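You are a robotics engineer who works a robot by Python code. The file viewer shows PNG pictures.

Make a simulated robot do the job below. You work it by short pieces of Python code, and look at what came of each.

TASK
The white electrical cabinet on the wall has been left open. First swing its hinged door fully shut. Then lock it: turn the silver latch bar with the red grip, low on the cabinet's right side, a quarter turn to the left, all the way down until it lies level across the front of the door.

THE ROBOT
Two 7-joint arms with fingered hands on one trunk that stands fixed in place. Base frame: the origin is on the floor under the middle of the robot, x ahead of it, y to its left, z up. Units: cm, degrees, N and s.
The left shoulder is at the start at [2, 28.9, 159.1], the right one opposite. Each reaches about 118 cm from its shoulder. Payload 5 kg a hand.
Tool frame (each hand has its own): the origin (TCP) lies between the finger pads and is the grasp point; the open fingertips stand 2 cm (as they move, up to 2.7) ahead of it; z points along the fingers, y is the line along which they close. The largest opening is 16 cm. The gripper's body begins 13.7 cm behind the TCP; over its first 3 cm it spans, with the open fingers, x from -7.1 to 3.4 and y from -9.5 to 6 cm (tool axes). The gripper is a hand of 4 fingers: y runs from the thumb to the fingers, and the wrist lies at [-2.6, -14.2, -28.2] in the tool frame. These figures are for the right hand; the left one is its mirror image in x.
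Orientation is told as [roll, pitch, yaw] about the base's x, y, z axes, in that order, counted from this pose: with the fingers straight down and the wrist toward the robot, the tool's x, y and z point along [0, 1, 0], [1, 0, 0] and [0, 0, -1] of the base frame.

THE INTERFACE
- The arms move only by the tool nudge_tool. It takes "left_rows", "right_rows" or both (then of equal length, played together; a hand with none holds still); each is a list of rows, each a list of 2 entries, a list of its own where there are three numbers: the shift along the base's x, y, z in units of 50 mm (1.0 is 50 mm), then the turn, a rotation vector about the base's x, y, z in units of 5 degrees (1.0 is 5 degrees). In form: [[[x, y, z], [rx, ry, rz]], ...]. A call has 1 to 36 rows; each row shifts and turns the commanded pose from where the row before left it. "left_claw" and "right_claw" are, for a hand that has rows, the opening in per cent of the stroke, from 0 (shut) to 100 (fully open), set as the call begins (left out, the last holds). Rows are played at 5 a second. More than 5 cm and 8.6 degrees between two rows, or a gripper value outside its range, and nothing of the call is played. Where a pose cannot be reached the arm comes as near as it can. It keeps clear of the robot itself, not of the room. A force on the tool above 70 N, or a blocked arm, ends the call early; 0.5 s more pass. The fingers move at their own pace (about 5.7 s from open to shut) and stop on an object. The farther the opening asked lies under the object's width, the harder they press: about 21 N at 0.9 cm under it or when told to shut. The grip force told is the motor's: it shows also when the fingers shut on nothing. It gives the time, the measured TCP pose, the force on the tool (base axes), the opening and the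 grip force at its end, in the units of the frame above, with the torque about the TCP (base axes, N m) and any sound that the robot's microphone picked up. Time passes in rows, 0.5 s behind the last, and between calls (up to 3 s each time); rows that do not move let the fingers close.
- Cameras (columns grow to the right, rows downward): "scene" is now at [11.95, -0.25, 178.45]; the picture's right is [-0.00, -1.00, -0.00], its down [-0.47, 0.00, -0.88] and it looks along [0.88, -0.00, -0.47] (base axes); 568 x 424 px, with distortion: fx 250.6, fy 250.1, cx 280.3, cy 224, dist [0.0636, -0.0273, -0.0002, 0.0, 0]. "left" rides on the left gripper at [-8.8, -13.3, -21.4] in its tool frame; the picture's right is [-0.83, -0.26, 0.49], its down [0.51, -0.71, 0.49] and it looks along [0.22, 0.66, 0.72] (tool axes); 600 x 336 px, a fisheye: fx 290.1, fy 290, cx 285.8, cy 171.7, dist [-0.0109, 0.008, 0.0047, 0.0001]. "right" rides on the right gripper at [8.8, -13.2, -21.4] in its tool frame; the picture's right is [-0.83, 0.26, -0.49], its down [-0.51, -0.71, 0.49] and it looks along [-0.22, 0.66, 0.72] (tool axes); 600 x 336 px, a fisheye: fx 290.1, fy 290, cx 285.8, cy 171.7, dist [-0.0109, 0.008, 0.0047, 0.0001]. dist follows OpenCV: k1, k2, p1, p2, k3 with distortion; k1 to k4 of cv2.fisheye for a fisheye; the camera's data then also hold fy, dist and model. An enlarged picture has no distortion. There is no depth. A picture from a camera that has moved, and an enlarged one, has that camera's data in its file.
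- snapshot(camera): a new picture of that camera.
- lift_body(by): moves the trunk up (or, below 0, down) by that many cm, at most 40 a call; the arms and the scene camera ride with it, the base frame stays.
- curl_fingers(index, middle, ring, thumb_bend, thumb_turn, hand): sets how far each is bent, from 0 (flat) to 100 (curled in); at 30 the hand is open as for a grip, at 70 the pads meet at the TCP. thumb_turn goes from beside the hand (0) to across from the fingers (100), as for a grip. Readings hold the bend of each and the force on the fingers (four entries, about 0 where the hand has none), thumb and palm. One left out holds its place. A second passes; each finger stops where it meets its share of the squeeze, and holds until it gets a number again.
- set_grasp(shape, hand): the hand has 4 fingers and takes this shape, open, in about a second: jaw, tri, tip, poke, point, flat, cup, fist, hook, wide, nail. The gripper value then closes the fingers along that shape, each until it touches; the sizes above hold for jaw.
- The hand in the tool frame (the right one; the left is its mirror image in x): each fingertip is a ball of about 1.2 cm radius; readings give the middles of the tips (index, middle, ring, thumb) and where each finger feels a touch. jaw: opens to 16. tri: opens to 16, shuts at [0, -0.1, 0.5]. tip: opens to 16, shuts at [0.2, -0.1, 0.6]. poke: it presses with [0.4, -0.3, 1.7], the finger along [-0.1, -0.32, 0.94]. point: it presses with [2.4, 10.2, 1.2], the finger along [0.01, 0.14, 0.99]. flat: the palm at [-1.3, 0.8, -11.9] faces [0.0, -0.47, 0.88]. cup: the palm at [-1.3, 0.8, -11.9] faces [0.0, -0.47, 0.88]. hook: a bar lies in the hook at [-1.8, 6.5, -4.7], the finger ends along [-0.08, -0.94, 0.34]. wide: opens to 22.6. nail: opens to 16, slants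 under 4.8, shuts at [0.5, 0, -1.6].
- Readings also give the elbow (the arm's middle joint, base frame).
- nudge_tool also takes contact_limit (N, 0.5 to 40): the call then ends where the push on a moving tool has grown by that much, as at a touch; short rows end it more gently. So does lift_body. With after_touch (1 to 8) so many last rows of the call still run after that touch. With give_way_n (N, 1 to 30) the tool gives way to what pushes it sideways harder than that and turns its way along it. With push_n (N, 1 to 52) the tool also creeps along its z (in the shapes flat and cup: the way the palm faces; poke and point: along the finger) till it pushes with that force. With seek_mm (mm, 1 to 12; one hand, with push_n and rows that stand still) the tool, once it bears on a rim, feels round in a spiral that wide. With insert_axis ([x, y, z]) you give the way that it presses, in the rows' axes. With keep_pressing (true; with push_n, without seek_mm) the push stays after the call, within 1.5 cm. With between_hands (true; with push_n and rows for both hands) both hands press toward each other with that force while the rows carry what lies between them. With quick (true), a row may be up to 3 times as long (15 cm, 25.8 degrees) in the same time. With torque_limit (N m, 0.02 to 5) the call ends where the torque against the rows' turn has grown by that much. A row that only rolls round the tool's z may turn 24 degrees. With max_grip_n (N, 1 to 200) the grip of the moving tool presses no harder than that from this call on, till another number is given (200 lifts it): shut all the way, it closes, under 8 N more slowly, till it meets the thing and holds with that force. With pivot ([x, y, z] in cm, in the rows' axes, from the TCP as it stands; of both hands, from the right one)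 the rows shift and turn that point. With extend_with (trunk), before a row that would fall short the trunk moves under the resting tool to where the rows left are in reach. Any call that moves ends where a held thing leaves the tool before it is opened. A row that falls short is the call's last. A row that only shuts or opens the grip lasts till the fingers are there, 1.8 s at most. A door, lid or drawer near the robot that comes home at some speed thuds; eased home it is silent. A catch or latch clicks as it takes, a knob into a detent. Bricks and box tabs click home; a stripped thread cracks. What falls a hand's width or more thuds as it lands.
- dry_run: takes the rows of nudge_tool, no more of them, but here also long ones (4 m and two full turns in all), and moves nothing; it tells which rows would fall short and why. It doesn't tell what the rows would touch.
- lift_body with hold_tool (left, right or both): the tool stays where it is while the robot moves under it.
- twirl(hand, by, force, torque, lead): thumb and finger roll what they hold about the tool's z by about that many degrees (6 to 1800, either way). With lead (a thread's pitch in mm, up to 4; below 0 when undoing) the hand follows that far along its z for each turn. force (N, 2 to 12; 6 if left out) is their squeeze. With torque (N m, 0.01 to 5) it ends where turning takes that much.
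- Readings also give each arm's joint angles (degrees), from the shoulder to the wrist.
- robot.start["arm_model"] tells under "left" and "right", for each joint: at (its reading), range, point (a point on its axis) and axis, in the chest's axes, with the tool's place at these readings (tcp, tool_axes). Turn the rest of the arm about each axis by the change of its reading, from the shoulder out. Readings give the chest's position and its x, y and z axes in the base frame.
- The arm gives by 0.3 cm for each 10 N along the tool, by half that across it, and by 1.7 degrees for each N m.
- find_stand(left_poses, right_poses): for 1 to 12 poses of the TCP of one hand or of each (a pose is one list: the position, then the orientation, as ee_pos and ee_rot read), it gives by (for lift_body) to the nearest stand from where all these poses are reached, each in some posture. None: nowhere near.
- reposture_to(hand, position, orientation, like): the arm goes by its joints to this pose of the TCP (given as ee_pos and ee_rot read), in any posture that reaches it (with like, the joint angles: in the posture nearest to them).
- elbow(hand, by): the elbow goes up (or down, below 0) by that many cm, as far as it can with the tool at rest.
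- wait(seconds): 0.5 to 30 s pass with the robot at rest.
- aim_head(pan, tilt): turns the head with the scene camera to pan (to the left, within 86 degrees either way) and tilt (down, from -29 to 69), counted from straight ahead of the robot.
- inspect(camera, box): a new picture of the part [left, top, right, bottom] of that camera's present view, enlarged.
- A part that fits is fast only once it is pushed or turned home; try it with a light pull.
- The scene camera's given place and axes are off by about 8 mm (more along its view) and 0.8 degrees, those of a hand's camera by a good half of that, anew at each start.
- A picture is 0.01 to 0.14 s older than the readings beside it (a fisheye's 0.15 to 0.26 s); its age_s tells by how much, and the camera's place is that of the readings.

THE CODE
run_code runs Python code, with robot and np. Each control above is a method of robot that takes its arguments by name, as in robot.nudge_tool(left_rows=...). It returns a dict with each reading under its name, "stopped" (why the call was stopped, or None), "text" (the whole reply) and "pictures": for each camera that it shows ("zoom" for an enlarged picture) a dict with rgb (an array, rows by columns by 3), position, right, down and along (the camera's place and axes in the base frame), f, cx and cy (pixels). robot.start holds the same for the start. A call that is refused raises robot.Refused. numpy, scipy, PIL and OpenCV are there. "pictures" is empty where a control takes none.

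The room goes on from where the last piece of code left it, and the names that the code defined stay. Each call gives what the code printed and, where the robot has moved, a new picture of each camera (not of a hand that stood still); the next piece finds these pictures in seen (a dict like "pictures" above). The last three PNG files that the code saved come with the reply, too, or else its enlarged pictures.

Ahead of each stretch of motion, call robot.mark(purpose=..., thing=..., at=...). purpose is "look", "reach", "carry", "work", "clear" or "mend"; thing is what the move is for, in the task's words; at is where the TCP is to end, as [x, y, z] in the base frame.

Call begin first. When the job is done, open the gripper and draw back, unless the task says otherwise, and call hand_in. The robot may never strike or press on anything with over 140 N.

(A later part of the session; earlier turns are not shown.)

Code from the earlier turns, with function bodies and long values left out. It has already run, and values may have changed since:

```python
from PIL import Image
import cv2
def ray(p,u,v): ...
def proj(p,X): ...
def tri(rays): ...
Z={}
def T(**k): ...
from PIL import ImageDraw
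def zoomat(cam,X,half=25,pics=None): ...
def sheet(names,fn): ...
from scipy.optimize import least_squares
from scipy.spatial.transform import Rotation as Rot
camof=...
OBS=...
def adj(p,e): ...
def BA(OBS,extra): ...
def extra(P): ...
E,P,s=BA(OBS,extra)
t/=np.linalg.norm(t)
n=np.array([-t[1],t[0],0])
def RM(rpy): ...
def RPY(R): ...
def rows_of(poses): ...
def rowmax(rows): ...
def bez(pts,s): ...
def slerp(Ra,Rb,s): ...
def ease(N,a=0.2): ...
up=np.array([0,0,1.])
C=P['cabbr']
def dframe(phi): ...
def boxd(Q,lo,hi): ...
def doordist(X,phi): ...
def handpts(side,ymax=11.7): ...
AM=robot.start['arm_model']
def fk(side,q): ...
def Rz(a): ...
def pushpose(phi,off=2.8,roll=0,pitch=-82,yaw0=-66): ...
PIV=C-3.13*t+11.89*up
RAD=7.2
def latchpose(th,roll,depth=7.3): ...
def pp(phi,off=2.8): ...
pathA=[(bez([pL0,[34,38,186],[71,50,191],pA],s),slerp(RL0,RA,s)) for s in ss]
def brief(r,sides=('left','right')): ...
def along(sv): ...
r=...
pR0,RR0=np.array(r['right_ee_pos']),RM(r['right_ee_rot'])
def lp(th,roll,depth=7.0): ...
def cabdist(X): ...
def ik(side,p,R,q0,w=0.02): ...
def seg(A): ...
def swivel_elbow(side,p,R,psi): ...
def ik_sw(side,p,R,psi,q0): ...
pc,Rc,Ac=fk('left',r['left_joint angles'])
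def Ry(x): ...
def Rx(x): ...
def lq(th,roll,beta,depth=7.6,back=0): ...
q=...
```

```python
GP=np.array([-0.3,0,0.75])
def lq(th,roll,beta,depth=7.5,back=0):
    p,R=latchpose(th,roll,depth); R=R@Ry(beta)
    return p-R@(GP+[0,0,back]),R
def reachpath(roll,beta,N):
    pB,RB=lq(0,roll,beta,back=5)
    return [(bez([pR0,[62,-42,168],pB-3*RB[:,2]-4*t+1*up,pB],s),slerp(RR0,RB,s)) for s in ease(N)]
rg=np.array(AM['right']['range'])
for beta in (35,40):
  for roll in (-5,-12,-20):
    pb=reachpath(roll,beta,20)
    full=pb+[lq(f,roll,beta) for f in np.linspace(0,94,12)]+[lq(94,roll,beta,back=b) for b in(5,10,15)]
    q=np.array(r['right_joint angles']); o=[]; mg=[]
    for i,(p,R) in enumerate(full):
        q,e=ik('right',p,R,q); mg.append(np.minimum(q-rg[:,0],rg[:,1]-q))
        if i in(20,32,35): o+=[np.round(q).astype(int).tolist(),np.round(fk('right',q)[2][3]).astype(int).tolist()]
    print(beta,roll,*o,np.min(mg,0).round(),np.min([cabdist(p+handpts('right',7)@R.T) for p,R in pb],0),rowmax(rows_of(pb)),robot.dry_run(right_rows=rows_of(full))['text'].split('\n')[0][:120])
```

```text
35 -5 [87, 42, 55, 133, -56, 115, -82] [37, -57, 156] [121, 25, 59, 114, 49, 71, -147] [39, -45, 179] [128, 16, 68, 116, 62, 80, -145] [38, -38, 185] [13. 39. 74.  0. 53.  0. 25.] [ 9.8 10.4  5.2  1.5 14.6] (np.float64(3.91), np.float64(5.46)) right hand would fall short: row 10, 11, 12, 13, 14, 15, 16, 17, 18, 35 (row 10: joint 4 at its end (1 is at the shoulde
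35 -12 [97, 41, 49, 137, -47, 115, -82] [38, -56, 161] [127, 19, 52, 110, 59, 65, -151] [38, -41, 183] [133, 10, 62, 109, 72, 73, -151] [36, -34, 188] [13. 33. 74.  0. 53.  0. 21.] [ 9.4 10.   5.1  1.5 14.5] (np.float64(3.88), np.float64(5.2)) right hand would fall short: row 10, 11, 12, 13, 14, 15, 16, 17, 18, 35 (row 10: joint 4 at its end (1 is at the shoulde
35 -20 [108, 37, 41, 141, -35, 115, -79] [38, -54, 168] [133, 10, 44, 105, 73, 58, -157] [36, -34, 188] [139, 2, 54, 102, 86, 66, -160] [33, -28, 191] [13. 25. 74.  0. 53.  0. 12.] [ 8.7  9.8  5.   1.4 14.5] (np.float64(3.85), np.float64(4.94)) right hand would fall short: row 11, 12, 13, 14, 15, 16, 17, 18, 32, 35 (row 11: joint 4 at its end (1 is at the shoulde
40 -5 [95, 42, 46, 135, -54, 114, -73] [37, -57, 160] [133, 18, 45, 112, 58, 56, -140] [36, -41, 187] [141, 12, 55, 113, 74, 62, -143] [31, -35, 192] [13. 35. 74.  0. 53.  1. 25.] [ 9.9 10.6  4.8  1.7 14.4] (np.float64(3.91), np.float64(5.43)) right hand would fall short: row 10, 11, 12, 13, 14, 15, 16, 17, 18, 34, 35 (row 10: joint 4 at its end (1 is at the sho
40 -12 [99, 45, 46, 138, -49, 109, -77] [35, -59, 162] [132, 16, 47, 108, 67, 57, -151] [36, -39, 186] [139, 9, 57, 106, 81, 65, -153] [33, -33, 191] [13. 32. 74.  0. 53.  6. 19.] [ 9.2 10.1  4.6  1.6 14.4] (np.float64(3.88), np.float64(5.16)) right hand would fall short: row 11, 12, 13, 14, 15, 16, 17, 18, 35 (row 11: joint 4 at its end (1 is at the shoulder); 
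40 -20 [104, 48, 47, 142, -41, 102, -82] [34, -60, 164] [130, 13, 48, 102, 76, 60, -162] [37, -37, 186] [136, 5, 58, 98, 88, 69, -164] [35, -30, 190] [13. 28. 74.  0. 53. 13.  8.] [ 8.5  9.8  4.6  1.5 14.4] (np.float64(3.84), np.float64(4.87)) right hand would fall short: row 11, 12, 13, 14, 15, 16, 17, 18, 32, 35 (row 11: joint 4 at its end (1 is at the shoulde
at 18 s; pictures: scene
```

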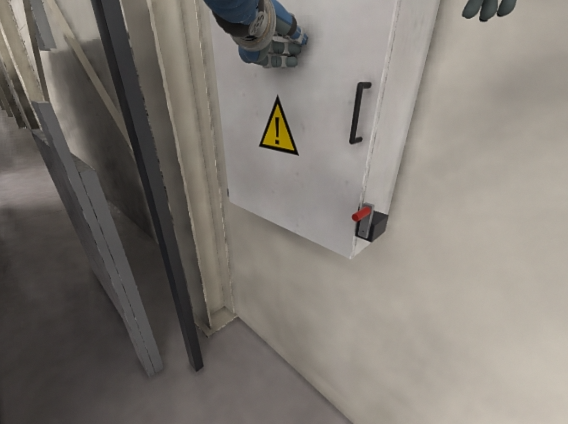

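```python
ROLL,BETA=-10,39
A=fk('right',[100,40,46,144,-40,100,-80])[2]; Dmin=np.linalg.norm(A[5]-A[1]); SH=A[1]+[.8,0,-.4]
WR=np.array([-2.6,-14.2,-28.2])
pG,RG=lq(0,ROLL,BETA)
pB=pG+RG@np.array([-2.0,0,-4.6]); RB=RG
print(Dmin,np.linalg.norm(pG+RG@WR-SH),np.linalg.norm(pB+RG@WR-SH),pG,pB)
rv=Rot.from_matrix(RB@RR0.T).as_rotvec()
def mk(x,N=20):
    return [(bez([pR0,x[0:3],x[3:6],pB],s),Rot.from_rotvec(bez([0*rv,rv/3+x[6:9]/30,2*rv/3+x[9:12]/30,rv],s)).as_matrix()@RR0) for s in ease(N)]
BOX=[([0,-22,130],[66,2,220]),([3,2,164],[8,8.5,180.5]),([-6,-7,139],[0,4,151.5]),([-4.2,3,148],[-2,9.8,150.3]),([-200,-50,0],[200,-18,300])]
def cd(X):
    Q=np.stack([(X-C)@t,(X-C)@n,X[:,2]],1); return np.array([boxd(Q,lo,hi).min() for lo,hi in BOX])
HP=[handpts('right',max(6.5,11.7-i*.28)) for i in range(21)]
x0=np.r_[[60,-36,174],pB+[-2,-6,3],np.zeros(6)]
def f(x):
    o=[]
    for i,(p,R) in enumerate(mk(x)):
        o.append(5*max(0,Dmin+2-np.linalg.norm(p+R@WR-SH)))
        need=np.array([6,6,4,min(4,1+np.linalg.norm(p-pB)*.5),9])
        o+=list(3*np.maximum(0,need-cd(p+HP[i]@R.T)))
    return np.r_[o,(x-x0)*.2]
s_=least_squares(f,x0); print(s_.cost,s_.x.round(1))
pb=mk(s_.x)
q=np.array(r['right_joint angles'])
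full=pb+[lq(f_,ROLL,BETA) for f_ in np.linspace(0,94,12)]+[lq(94,ROLL,BETA,back=b) for b in(5,10)]
for i,(p,R) in enumerate(full):
    q,e=ik('right',p,R,q)
    if i%2==0: print(i,p.round(1),q.round(),fk('right',q)[2][3].round(),cd(p+HP[min(i,20)]@R.T).round(1),cabdist(seg(fk('right',q)[2]))[4])
print(rowmax(rows_of(pb)),robot.dry_run(right_rows=rows_of(full))['text'])
# the wall's place: rear bottom corner of the cabinet's side
o,d=ray(adj(Z['lr'],E['right']),574,246); X=o+d*(C[2]-o[2])/d[2]; print('rear corner',(X-C)@t,(X-C)@n)
```

```text
33.32313887376374 42.457816226059336 37.81617742253918 [ 69.69388167 -21.6080343  149.19106171] [ 64.97295544 -23.11666311 149.96365123]
11.16091387742694 [ 67.  -39.2 172.6  66.5 -37.5 151.7   3.1  -3.    4.6   8.5  -9.6  13. ]
0 [ 56.5 -34.  190.4] [ 157.   41.   73.   76.  111.   99. -147.] [ 17. -56. 192.] [10.5 16.6 37.5 39.  13. ] 35.9
2 [ 57.5 -34.4 188.7] [ 156.   45.   73.   81.  109.   95. -146.] [ 17. -58. 190.] [10.7 16.  36.4 38.  12.6] 35.7
4 [ 60.  -35.6 183.6] [ 155.   55.   73.   96.  101.   83. -142.] [ 15. -64. 185.] [10.6 14.2 32.7 34.3 11.1] 35.2
6 [ 62.5 -36.5 176.8] [ 152.   68.   71.  114.   87.   68. -138.] [ 12. -69. 176.] [ 9.9 13.2 26.  27.9 10.1] 33.9
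8 [ 64.2 -36.6 170.2] [ 146.   79.   68.  127.   68.   53. -131.] [  9. -72. 168.] [ 9.5 12.9 19.3 21.3 10. ] 33.8
10 [ 65.2 -35.9 164.1] [ 138.   88.   62.  136.   37.   40. -116.] [  7. -74. 162.] [ 9.3 12.5 13.4 15.6 10.8] 34.6
12 [ 65.7 -34.2 158.8] [128.  89.  54. 140.  -9.  38. -87.] [  6. -74. 160.] [ 8.9 11.9  8.7 10.8 12.7] 35.3
14 [ 65.8 -31.6 154.5] [116.  82.  49. 141. -42.  55. -68.] [ 11. -73. 161.] [ 8.2 11.3  5.1  7.1 15.4] 32.1
16 [ 65.5 -27.9 151.5] [103.  68.  48. 140. -53.  80. -68.] [ 22. -69. 161.] [ 8.1 11.1  4.   3.8 18.9] 27.2
18 [ 65.1 -24.4 150.2] [ 94.  55.  52. 138. -54.  98. -76.] [ 30. -64. 159.] [ 8.8 10.9  4.1  1.4 22.2] 24.8
20 [ 65.  -23.1 150. ] [ 92.  51.  53. 137. -54. 104. -79.] [ 33. -62. 158.] [ 9.  10.8  4.3  1.1 23.4] 24.6
22 [ 70.4 -20.8 149.1] [ 96.  48.  55. 133. -43.  96. -81.] [ 34. -60. 160.] [ 3.2  9.3  0.   0.  21.1] 24.5
24 [ 71.9 -19.4 148.6] [105.  48.  56. 135. -24.  85. -93.] [ 34. -60. 165.] [ 1.1  7.9  0.   0.1 21.1] 25.0
26 [ 73.2 -18.1 147.4] [ 113.   44.   57.  133.   -2.   77. -105.] [ 34. -58. 171.] [ 1.1  4.9  0.   0.  21.1] 26.1
28 [ 74.2 -17.1 145.8] [ 120.   38.   57.  128.   20.   70. -118.] [ 35. -54. 176.] [ 1.1  4.9  0.   0.  21.1] 28.2
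30 [ 74.8 -16.4 143.8] [ 124.   30.   56.  119.   41.   66. -134.] [ 36. -49. 180.] [ 1.1  7.5  0.   0.  21.1] 30.9
32 [ 74.9 -16.3 141.7] [ 124.   22.   56.  109.   60.   66. -152.] [ 38. -43. 182.] [ 1.1  8.6  0.   0.1 21.1] 33.6
34 [ 70.4  -9.7 147.8] [ 129.   17.   62.  110.   69.   71. -152.] [ 37. -39. 185.] [ 8.9  8.6  7.   3.3 28.9] 37.5
(np.float64(3.73), np.float64(6.82)) every row is in reach
right fingertips at the last pose, as now bent (base frame): [[76.0, -3.1, 144.7], [77.8, -4.0, 146.8], [79.3, -4.4, 149.4], [64.0, -16.1, 150.1]]
rear corner -0.19066240532019837 -21.863567249732284
at 18 s; pictures: scene
```

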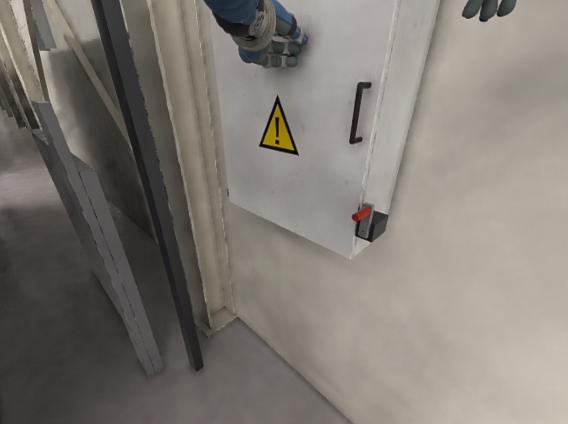

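```python
pb=mk(s_.x,24)
robot.mark(purpose='reach',thing='red grip of the latch bar',at=pG.round(1).tolist())
r=robot.nudge_tool(right_rows=rows_of(pb),right_claw=36); brief(r); print(pB,RPY(RB),r['right_fingertips'])
S2={c:robot.snapshot(camera=c)['pictures'][c] for c in ('scene','right')}
PEG=PIV+RAD*up+7*n
Z['g_s']=zoomat('scene',PEG,42,S2); Z['g_r']=zoomat('right',PEG-2*up,75,S2); camof['g_s']='scene'; camof['g_r']='right'
def overlay(names,pts,fn):
    out=Image.new('RGB',(600*len(names),600))
    for i,nm in enumerate(names):
        im=Image.fromarray(Z[nm]['rgb']); d=ImageDraw.Draw(im)
        for col,X in pts:
            for u,v in proj(adj(Z[nm],E[camof[nm]]),X): d.ellipse([u-2,v-2,u+2,v+2],fill=col)
        out.paste(im,(600*i,0))
    out.save(fn)
def tips(r): return np.array(r['right_ee_pos'])+np.array(r['right_fingertips'])@RM(r['right_ee_rot']).T
overlay(['g_s','g_r'],[('lime',[P[k] for k in('tip','gbase','bolt','bftr','bfbr','bbtr','bbbr','bartr')]),('cyan',tips(r))],'g.png')
```

```text
t 24.6 stopped None
left ee_pos=[91.46, -5.77, 189.11] ee_rot=[-83.8, 0.3, 42.3] wrist_force=[-2.9, 3.1, -1.5] wrist_torque=[-0.02, -0.03, 0.04] gripper_width=0.02 grasp_force=2.9 finger forces=[6.2, 0.0, 0.1, 0.0, 0.1, 0.0] joint angles=[158.9, -24.5, 0.0, 80.3, 162.0, -9.8, -53.1] elbow=[19.63, 10.29, 195.88]
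right ee_pos=[64.76, -22.88, 150.03] ee_rot=[-52.4, -79.9, 46.9] wrist_force=[0.1, -0.2, 0.0] wrist_torque=[-0.02, 0.0, 0.0] gripper_width=5.9 grasp_force=0.1 finger forces=[0.0, 0.1, 0.1, 0.0, 0.1, 0.0] joint angles=[93.2, 49.2, 51.6, 137.6, -54.0, 105.8, -79.3] elbow=[33.37, -61.07, 158.57]
["right joints allow a turn about the tool's z of: [130.0, -170.0]"]
[ 64.97295544 -23.11666311 149.96365123] [-51.         -80.          45.58417747] [[1.01, 4.16, 0.62], [-1.94, 4.2, 0.58], [-4.84, 4.18, 0.02], [0.0, -4.3, 0.39]]
at 25 s; pictures: scene, right, g.png
```

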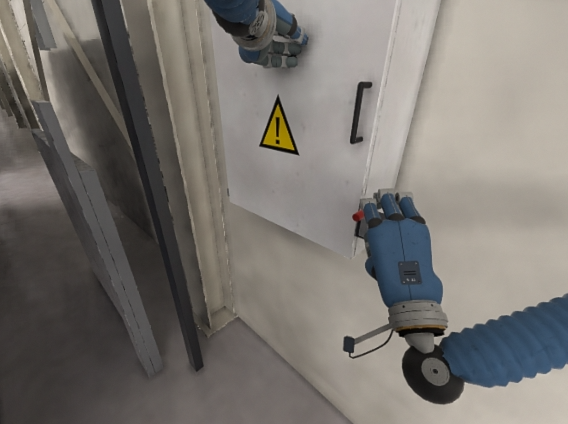

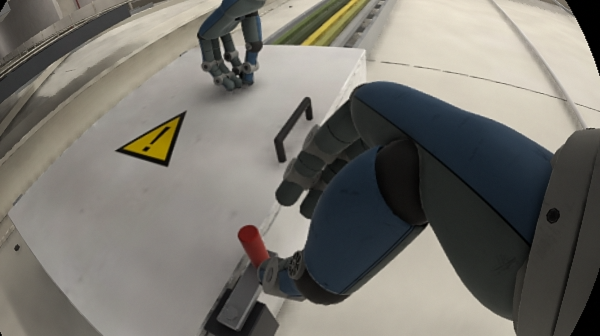

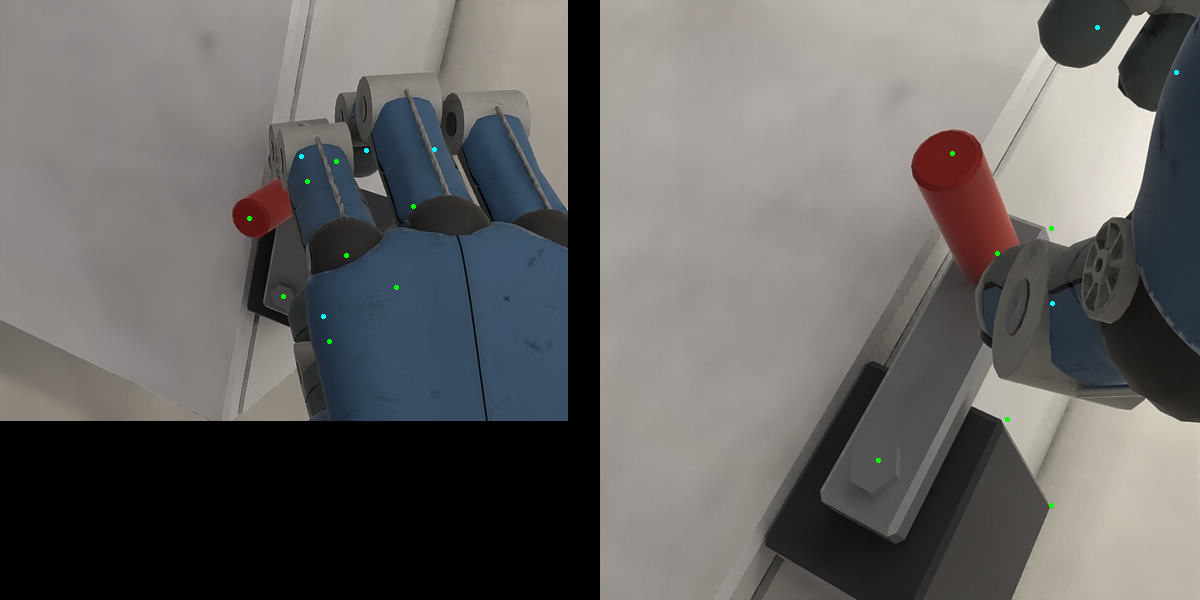

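```python
OBS['tip'].update(g_r=(346,160),g_s=(251,217)); OBS['bolt'].update(g_r=(274,465)); OBS['bftr'].update(g_r=(401,421)); OBS['bbtr'].update(g_r=(449,506))
E,P,s=BA(OBS,extra)
for k in('tip','gbase','bolt'): d=P[k]-C; print(k,np.round([d@t,d@n,d[2]],2))
tt=np.mean([(P[k]-C)@t for k in('tip','gbase','bolt')])
PIV=C+tt*t+(P['bolt'][2]-C[2])*up; RAD=(P['tip'][2]+P['gbase'][2])/2-P['bolt'][2]; print(PIV,RAD)
GP=np.array([-0.3,0,0.55]); DEP=(P['tip']-C)@n-2.35
pG,RG=lq(0,ROLL,BETA,DEP); print(pG,DEP)
if np.linalg.norm(pG-[69.8,-21.7,149.2])<1:
    pg=[(pB+(pG-pB)*s,RB) for s in ease(7,.3)]
    r=robot.nudge_tool(right_rows=rows_of(pg)); brief(r,['right'])
    if r['stopped'] is None and np.linalg.norm(r['right_wrist_force'])<4:
        r=robot.nudge_tool(right_rows=[[[0,0,0],[0,0,0]]]*2,right_claw=0); brief(r); print(r['right_fingertips'])
S3={c:robot.snapshot(camera=c)['pictures'][c] for c in ('scene','right')}
Z['k_s']=zoomat('scene',PEG,42,S3); Z['k_r']=zoomat('right',PEG-2*up,75,S3); camof['k_s']='scene'; camof['k_r']='right'
overlay(['k_s','k_r'],[('lime',[P[k] for k in('tip','gbase','bolt')]),('cyan',tips(r))],'k.png')
```

```text
tip [-2.99  9.49 19.04]
gbase [-3.1   3.37 19.1 ]
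bolt [-3.05  3.66 11.88]
[ 75.82618207 -27.16839791 141.94040622] 7.190083765453153
[ 70.20591219 -21.81735545 149.15010918] 7.143200698379731
t 26.7 stopped None
right ee_pos=[69.98, -21.56, 149.33] ee_rot=[-52.5, -80.0, 47.0] wrist_force=[0.6, 0.7, 0.7] wrist_torque=[0.01, 0.0, -0.03] gripper_width=5.9 grasp_force=0.1 finger forces=[0.1, 0.0, 0.1, 0.0, 0.0, 0.0] joint angles=[92.5, 45.9, 54.3, 129.9, -50.5, 102.4, -75.7] elbow=[35.31, -58.96, 158.54]
["right joints allow a turn about the tool's z of: [130.0, -170.0]"]
t 29.6 stopped None
left ee_pos=[91.47, -5.76, 189.11] ee_rot=[-83.8, 0.3, 42.3] wrist_force=[-3.9, 3.4, 0.0] wrist_torque=[-0.03, -0.04, 0.0] gripper_width=0.02 grasp_force=2.9 finger forces=[5.7, 0.0, 0.1, 0.0, 0.0, 0.0] joint angles=[159.0, -24.8, -0.1, 80.6, 162.1, -10.0, -53.1] elbow=[19.64, 10.15, 195.74]
right ee_pos=[70.12, -21.44, 149.16] ee_rot=[-52.6, -79.8, 47.0] wrist_force=[1.7, 3.0, -0.7] wrist_torque=[-0.06, 0.04, -0.07] gripper_width=0.75 grasp_force=21.4 finger forces=[12.7, 7.5, 0.0, 0.0, 19.2, 0.1] joint angles=[92.5, 45.9, 54.3, 129.9, -50.5, 102.5, -75.8] elbow=[35.31, -58.96, 158.54]
["right joints allow a turn about the tool's z of: [130.0, -170.0]"]
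[[0.99, 1.14, 0.72], [-2.0, 1.72, 0.64], [-4.79, 0.93, 0.17], [-0.05, -2.13, 0.48]]
at 30 s; pictures: scene, right, k.png
```

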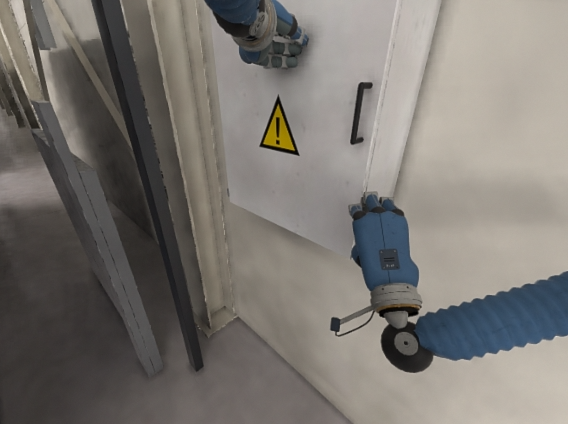

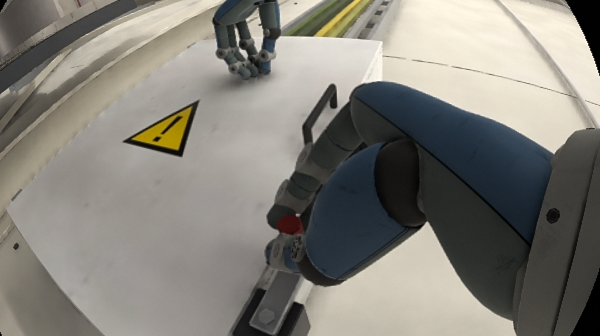

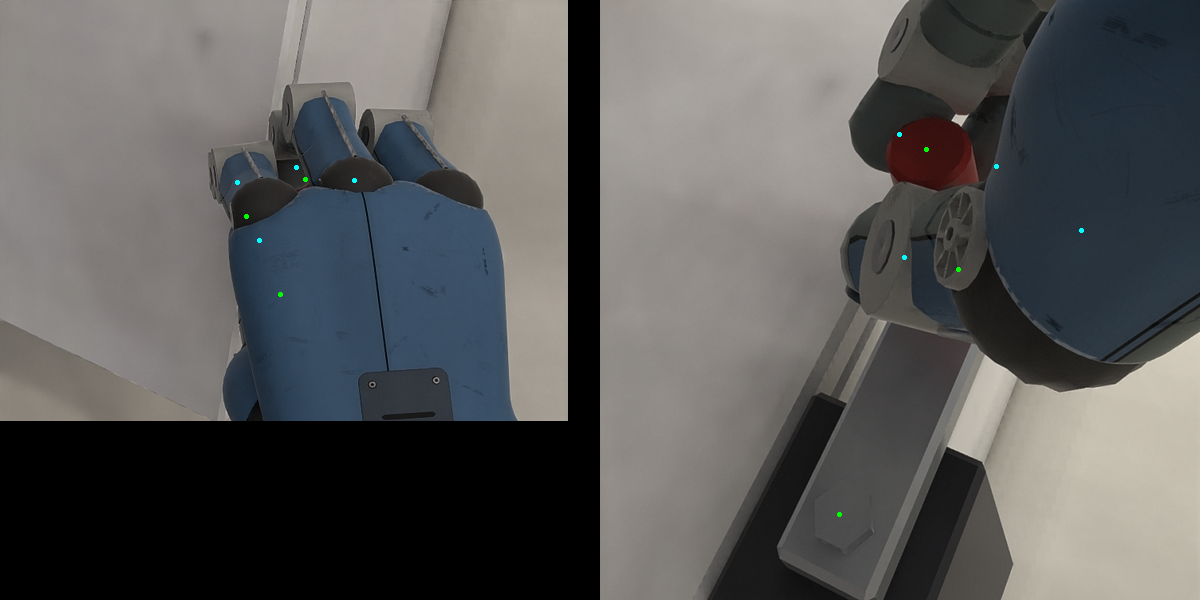

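```python
pT,RT=np.array(r['right_ee_pos']),RM(r['right_ee_rot'])
def turned(th):
    Q=Rot.from_rotvec(n*np.radians(th)).as_matrix(); return PIV+Q@(pT-PIV),Q@RT
pt=[turned(93*s) for s in ease(30,.15)]
rowsT=rows_of(pt); tx=robot.dry_run(right_rows=rowsT)['text']; print(rowmax(rowsT),tx)
if tx.startswith('every'):
    robot.mark(purpose='work',thing='latch bar with the red grip',at=turned(90)[0].round(1).tolist())
    r=robot.nudge_tool(right_rows=rowsT,contact_limit=14); brief(r); print(r['right_fingertips'])
    print('hand turned',np.degrees(Rot.from_matrix(RM(r['right_ee_rot'])@RT.T).as_rotvec())@n, pt[-1][0])
def look(tag):
    S={c:robot.snapshot(camera=c)['pictures'][c] for c in ('scene','right')}
    X=PIV+4*t+5*n
    Z[tag+'_s']=zoomat('scene',X,40,S); Z[tag+'_r']=zoomat('right',X,75,S); camof[tag+'_s']='scene'; camof[tag+'_r']='right'
    Q=Rot.from_rotvec(n*np.pi/2).as_matrix()
    overlay([tag+'_s',tag+'_r'],[('lime',[PIV+Q@(P[k]-PIV) for k in('tip','gbase','bolt','bartr')])],tag+'.png')
look('m')
```

```text
(np.float64(0.46), np.float64(3.64)) every row is in reach
right fingertips at the last pose, as now bent (base frame): [[75.5, -15.8, 140.2], [77.5, -16.3, 142.4], [78.4, -17.4, 145.0], [73.8, -18.3, 141.8]]
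t 36.3 stopped None
left ee_pos=[91.45, -5.8, 189.11] ee_rot=[-83.8, 0.2, 42.3] wrist_force=[-3.2, 2.3, -1.2] wrist_torque=[-0.07, 0.0, -0.02] gripper_width=0.02 grasp_force=3.0 finger forces=[6.1, 0.0, 0.0, 0.0, 0.0, 0.0] joint angles=[159.0, -24.9, -0.1, 80.4, 162.1, -9.8, -53.0] elbow=[19.58, 10.08, 195.52]
right ee_pos=[74.97, -16.56, 141.84] ee_rot=[-51.1, 13.2, 45.6] wrist_force=[0.0, -3.3, 3.5] wrist_torque=[-0.04, -0.16, -0.01] gripper_width=0.66 grasp_force=21.1 finger forces=[11.4, 10.7, 0.0, 0.1, 20.2, 0.0] joint angles=[128.0, 20.7, 51.9, 110.4, 59.9, 62.3, -148.8] elbow=[37.18, -42.18, 183.78]
["right joints allow a turn about the tool's z of: [340.0, -10.0]"]
[[0.97, 1.09, 0.57], [-2.04, 1.55, 0.57], [-4.76, 0.87, -0.01], [-0.07, -2.24, 0.44]]
hand turned 93.00311737290536 [ 75.09350235 -16.3640315  141.46455167]
at 36 s; pictures: scene, right, m.png
```

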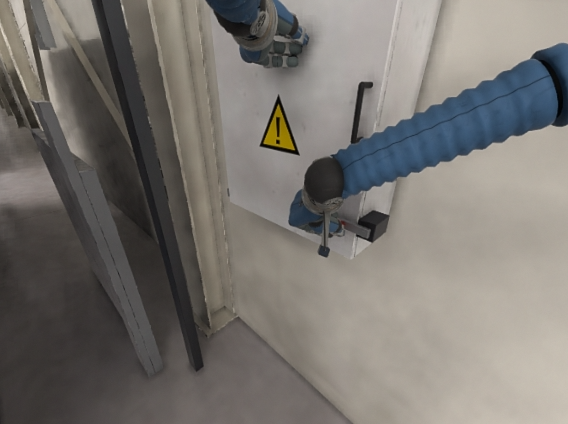

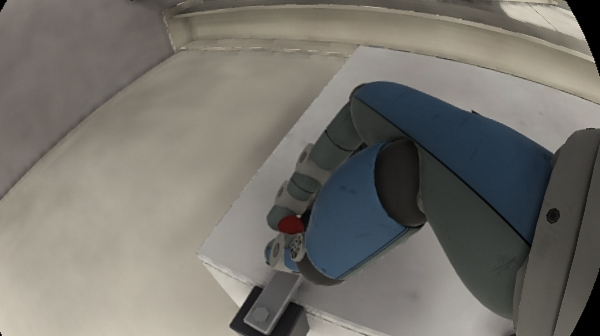

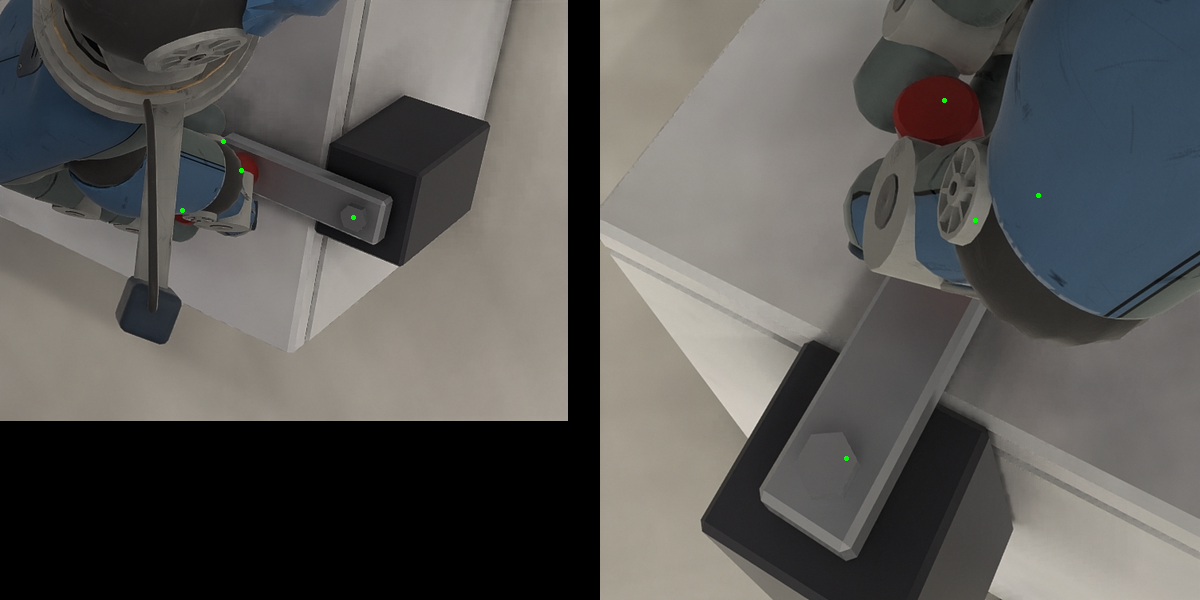

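```python
def onplane(nm,uv,dep):
    o,d=ray(adj(Z[nm],E[camof[nm]]),*uv); X=o+d*(dep-(o-C)@n)/(d@n); return np.array([(X-C)@t,X[2]])
def edge(nm,p0,p1,dep,w=4):
    from scipy.ndimage import map_coordinates,gaussian_filter
    g=gaussian_filter(Z[nm]['rgb'].astype(float).mean(2),.8); p0,p1=np.array(p0,float),np.array(p1,float)
    u=(p1-p0)/np.linalg.norm(p1-p0); v=np.array([-u[1],u[0]]); o=np.linspace(-w,w,41); Q=[]
    for s in np.linspace(.08,.92,30):
        c=p0+(p1-p0)*s; pts=c+o[:,None]*v; pr=map_coordinates(g,[pts[:,1],pts[:,0]],order=3)
        Q.append(onplane(nm,c+o[np.argmax(abs(np.gradient(pr)))]*v,dep))
    Q=np.array(Q); k=np.polyfit(Q[:,0],Q[:,1],1); return round(np.degrees(np.arctan(k[0])),2),round(np.std(Q[:,1]-np.polyval(k,Q[:,0])),3)
print('bar low',edge('m_r',(162,486),(287,277),3.2),'bar up',edge('m_r',(260,555),(340,405),2.5),'block low',edge('m_r',(102,518),(205,344),1.9))
print('scene bar top',edge('m_s',(232,133),(388,193),2.5),'door bottom',edge('m_s',(180,300),(285,349),1.7))
# retreat plans
pL,RL=np.array(r['left_ee_pos']),RM(r['left_ee_rot']); pR,RR=np.array(r['right_ee_pos']),RM(r['right_ee_rot'])
pLe=pL+13*n+[-1,7,-3]; pRe=pR+13*n-9*t+1*up
cl=[(bez([pL,pL+7*n,pLe],s),RL) for s in ease(12,.3)]; cr=[(bez([pR,pR+10*n,pR+13*n-3*t,pRe],s),RR) for s in ease(12,.3)]
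print(rowmax(rows_of(cl)),rowmax(rows_of(cr)),robot.dry_run(left_rows=rows_of(cl),right_rows=rows_of(cr))['text'])
for sd,pth in(('left',cl),('right',cr)):
    q=np.array(r[sd+'_joint angles'])
    for p,R in pth: q,e=ik(sd,p,R,q)
    print(sd,q.round(),fk(sd,q)[2][[3,5]].round())
```

```text
bar low (np.float64(3.48), np.float64(0.034)) bar up (np.float64(1.74), np.float64(0.002)) block low (np.float64(0.04), np.float64(0.002))
scene bar top (np.float64(1.69), np.float64(0.006)) door bottom (np.float64(0.09), np.float64(0.034))
(np.float64(2.64), np.float64(0.0)) (np.float64(2.56), np.float64(0.0)) every row is in reach
left fingertips at the last pose, as now bent (base frame): [[82.3, 10.1, 187.2], [82.1, 10.4, 184.2], [81.6, 11.2, 181.3], [80.7, 9.1, 186.1]]
right fingertips at the last pose, as now bent (base frame): [[59.8, -13.1, 141.3], [61.9, -13.7, 143.4], [62.7, -14.7, 146.1], [58.1, -15.7, 142.8]]
left [170.  -5.   4. 107. 164. -24. -75.] [[ 13.  24. 202.]
 [ 51.  22. 187.]]
right [ 135.   19.   57.  130.   64.   74. -134.] [[ 34. -41. 188.]
 [ 38.  -6. 166.]]
at 36 s; pictures: scene
```

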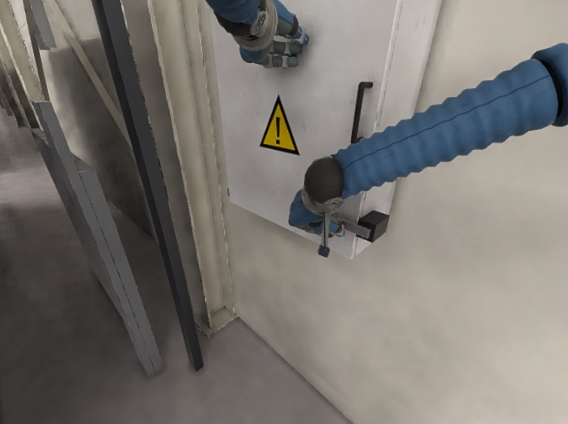

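```python
r=robot.nudge_tool(right_rows=[[[0,0,-0.1/5],[0,0,0]]]*4,contact_limit=7); brief(r,['right'])
look('n')
def barangle(nm):
    p=adj(Z[nm],E[camof[nm]]); u=proj(p,[PIV+0*t+2.5*n+1.6*up,PIV+7*t+2.5*n+1.6*up]); return u.round(),edge(nm,u[0],u[1],2.5,5)
print(barangle('n_s'),edge('n_s',(232,134),(388,193),2.5))
```

```text
t 37.4 stopped None
right ee_pos=[75.09, -16.66, 141.58] ee_rot=[-51.2, 13.2, 45.6] wrist_force=[-1.1, -3.3, 4.9] wrist_torque=[-0.09, -0.13, -0.02] gripper_width=0.74 grasp_force=20.6 finger forces=[10.7, 12.6, 0.0, 0.0, 22.2, 0.1] joint angles=[127.8, 20.6, 51.7, 110.4, 59.7, 62.4, -148.5] elbow=[37.18, -42.09, 183.66]
["right joints allow a turn about the tool's z of: [340.0, -10.0]"]
(array([[367., 185.],
       [256., 143.]]), (np.float64(0.17), np.float64(0.005))) (np.float64(0.12), np.float64(0.006))
at 37 s; pictures: scene, n.png
```

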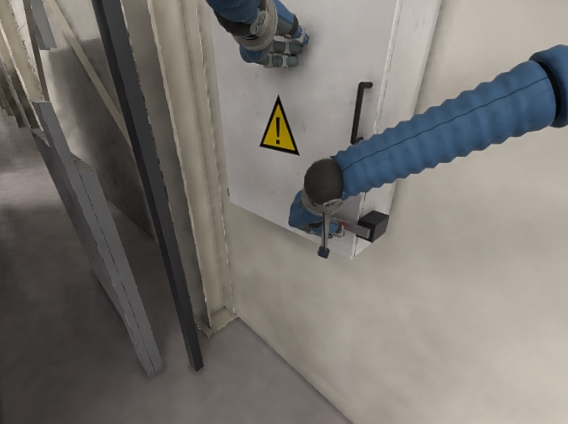

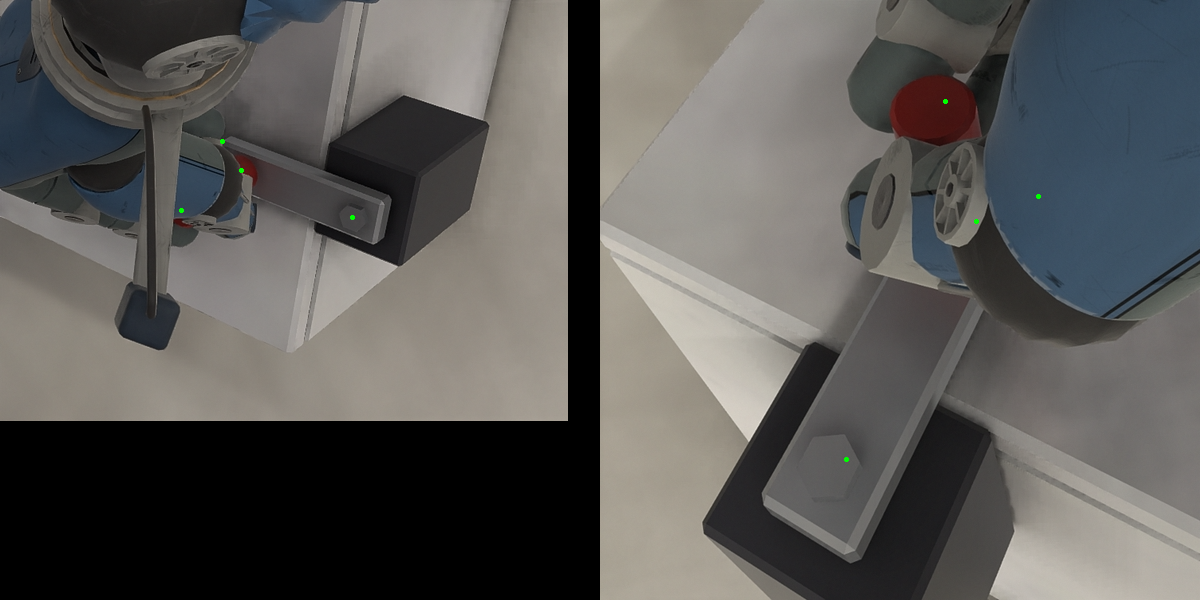

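```python
pR=np.array(r['right_ee_pos']); pRe=pR+13*n-9*t+1*up
cl=[(bez([pL,pL+7*n,pLe],s),RL) for s in ease(17,.2)]
cr=[(pR,RR)]*5+[(bez([pR,pR+10*n,pR+13*n-3*t,pRe],s),RR) for s in ease(12,.3)]
tx=robot.dry_run(left_rows=rows_of(cl),right_rows=rows_of(cr))['text']; print(tx[:200])
if tx.startswith('every'):
    robot.mark(purpose='clear',thing='latch bar and cabinet door',at=pRe.round(1).tolist())
    r=robot.nudge_tool(left_rows=rows_of(cl),right_rows=rows_of(cr),left_claw=70,right_claw=70); brief(r)
    look('o'); print(barangle('o_s'),barangle('o_r'))
```

```text
every row is in reach
left fingertips at the last pose, as now bent (base frame): [[82.4, 10.2, 187.1], [82.1, 10.4, 184.2], [81.6, 11.2, 181.3], [80.7, 9.1, 186.0]]
right fingertips at the last pose,
t 43.2 stopped None
left ee_pos=[81.42, 10.23, 186.17] ee_rot=[-83.7, 0.1, 42.3] wrist_force=[0.3, 0.2, -0.2] wrist_torque=[0.04, -0.02, -0.01] gripper_width=11.28 grasp_force=0.1 finger forces=[0.1, 0.0, 0.0, 0.0, 0.1, 0.0] joint angles=[171.0, -20.2, -7.1, 107.4, 146.8, -29.3, -43.6] elbow=[12.15, 13.85, 200.11]
right ee_pos=[59.3, -13.99, 142.24] ee_rot=[-51.0, 13.1, 45.7] wrist_force=[0.7, -0.8, 0.6] wrist_torque=[-0.01, 0.0, 0.01] gripper_width=11.38 grasp_force=0.0 finger forces=[0.1, 0.0, 0.0, 0.0, 0.0, 0.0] joint angles=[134.0, 19.3, 56.9, 130.8, 62.7, 73.8, -133.4] elbow=[34.19, -40.99, 187.7]
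["left joints allow a turn about the tool's z of: [170.0, 0.0]", "right joints allow a turn about the tool's z of: [340.0, -20.0]"]
(array([[370., 184.],
       [258., 143.]]), (np.float64(-2.94), np.float64(0.203))) (array([[286., 388.],
       [346., 244.]]), (np.float64(0.02), np.float64(0.117)))
at 43 s; pictures: scene, right, left, o.png
```

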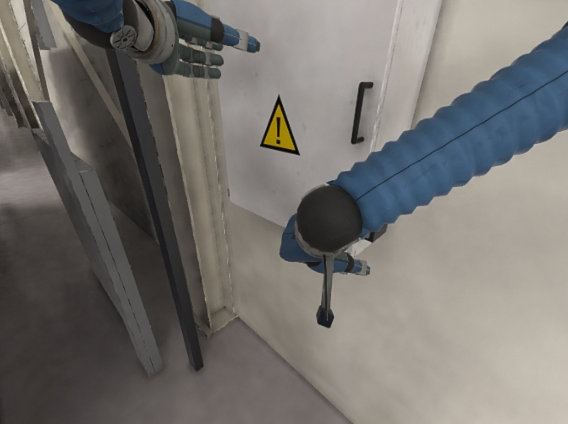

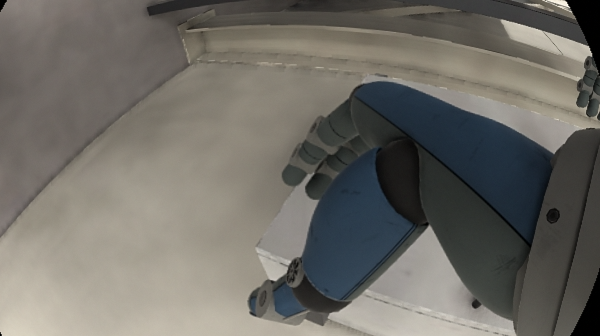

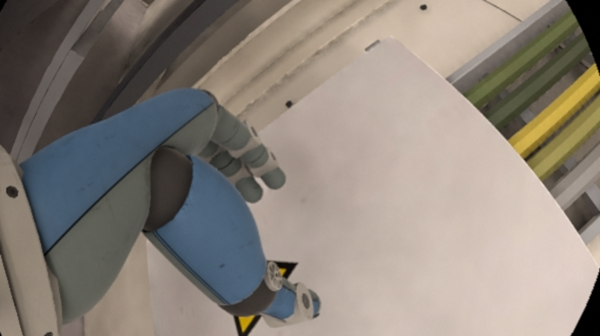

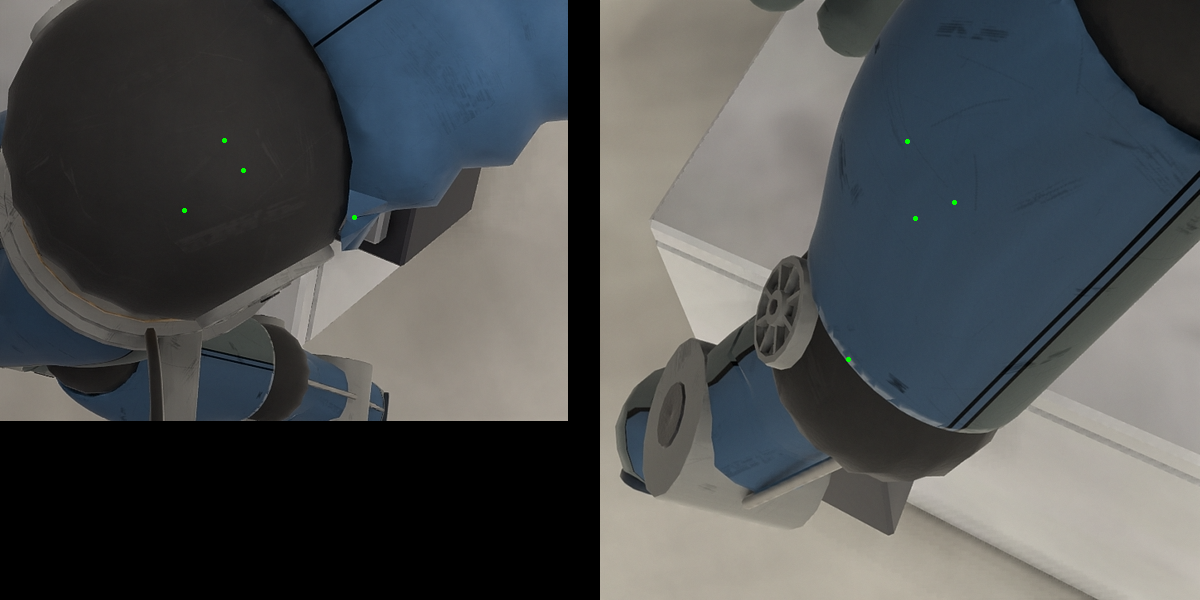

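```python
def rectify(nm,dep=2.9,k=90):
    p=adj(Z[nm],E[camof[nm]]); g=np.linspace(3.3,-3.3,600); TT,ZZ=np.meshgrid(g,g)
    X=PIV+dep*n+TT.reshape(-1,1)*t+ZZ.reshape(-1,1)*up; uv=proj(p,X).reshape(600,600,2).astype(np.float32)
    return cv2.remap(Z[nm]['rgb'],uv[...,0],uv[...,1],cv2.INTER_CUBIC)
im=np.hstack([rectify('n_s'),rectify('o_s')]); Image.fromarray(np.clip(im*1.6,0,255).astype(np.uint8)).save('cmp.png')
print(r['head pan, tilt'])
```

```text
[-0.3, 27.8]
at 43 s; pictures: cmp.png
```

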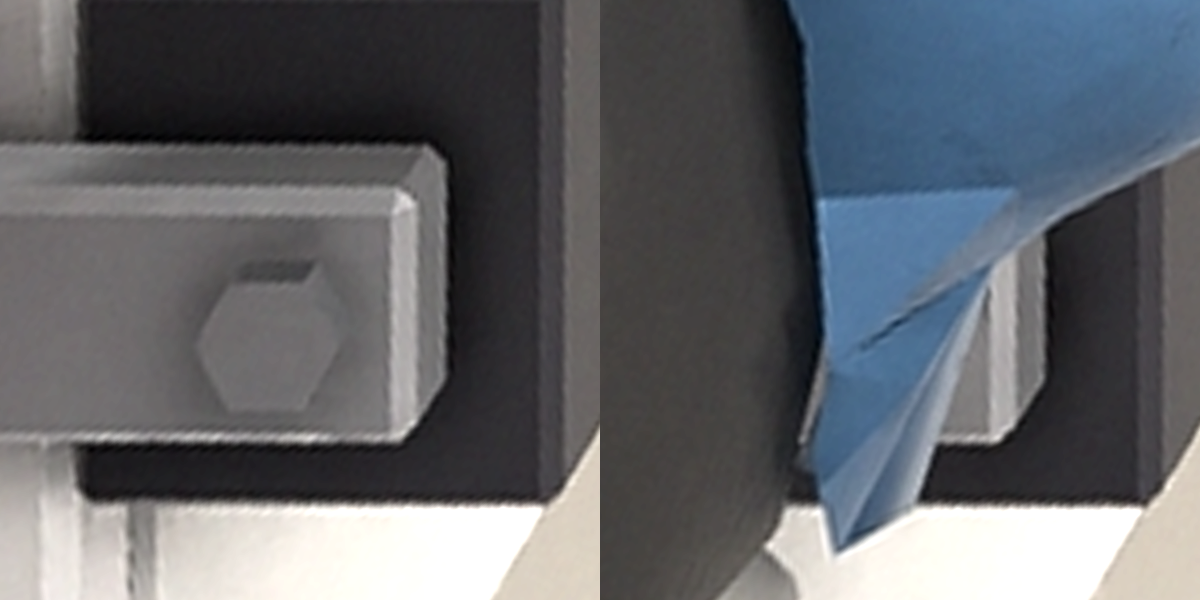

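Request:
hand_in()

```text
Handed in.
```

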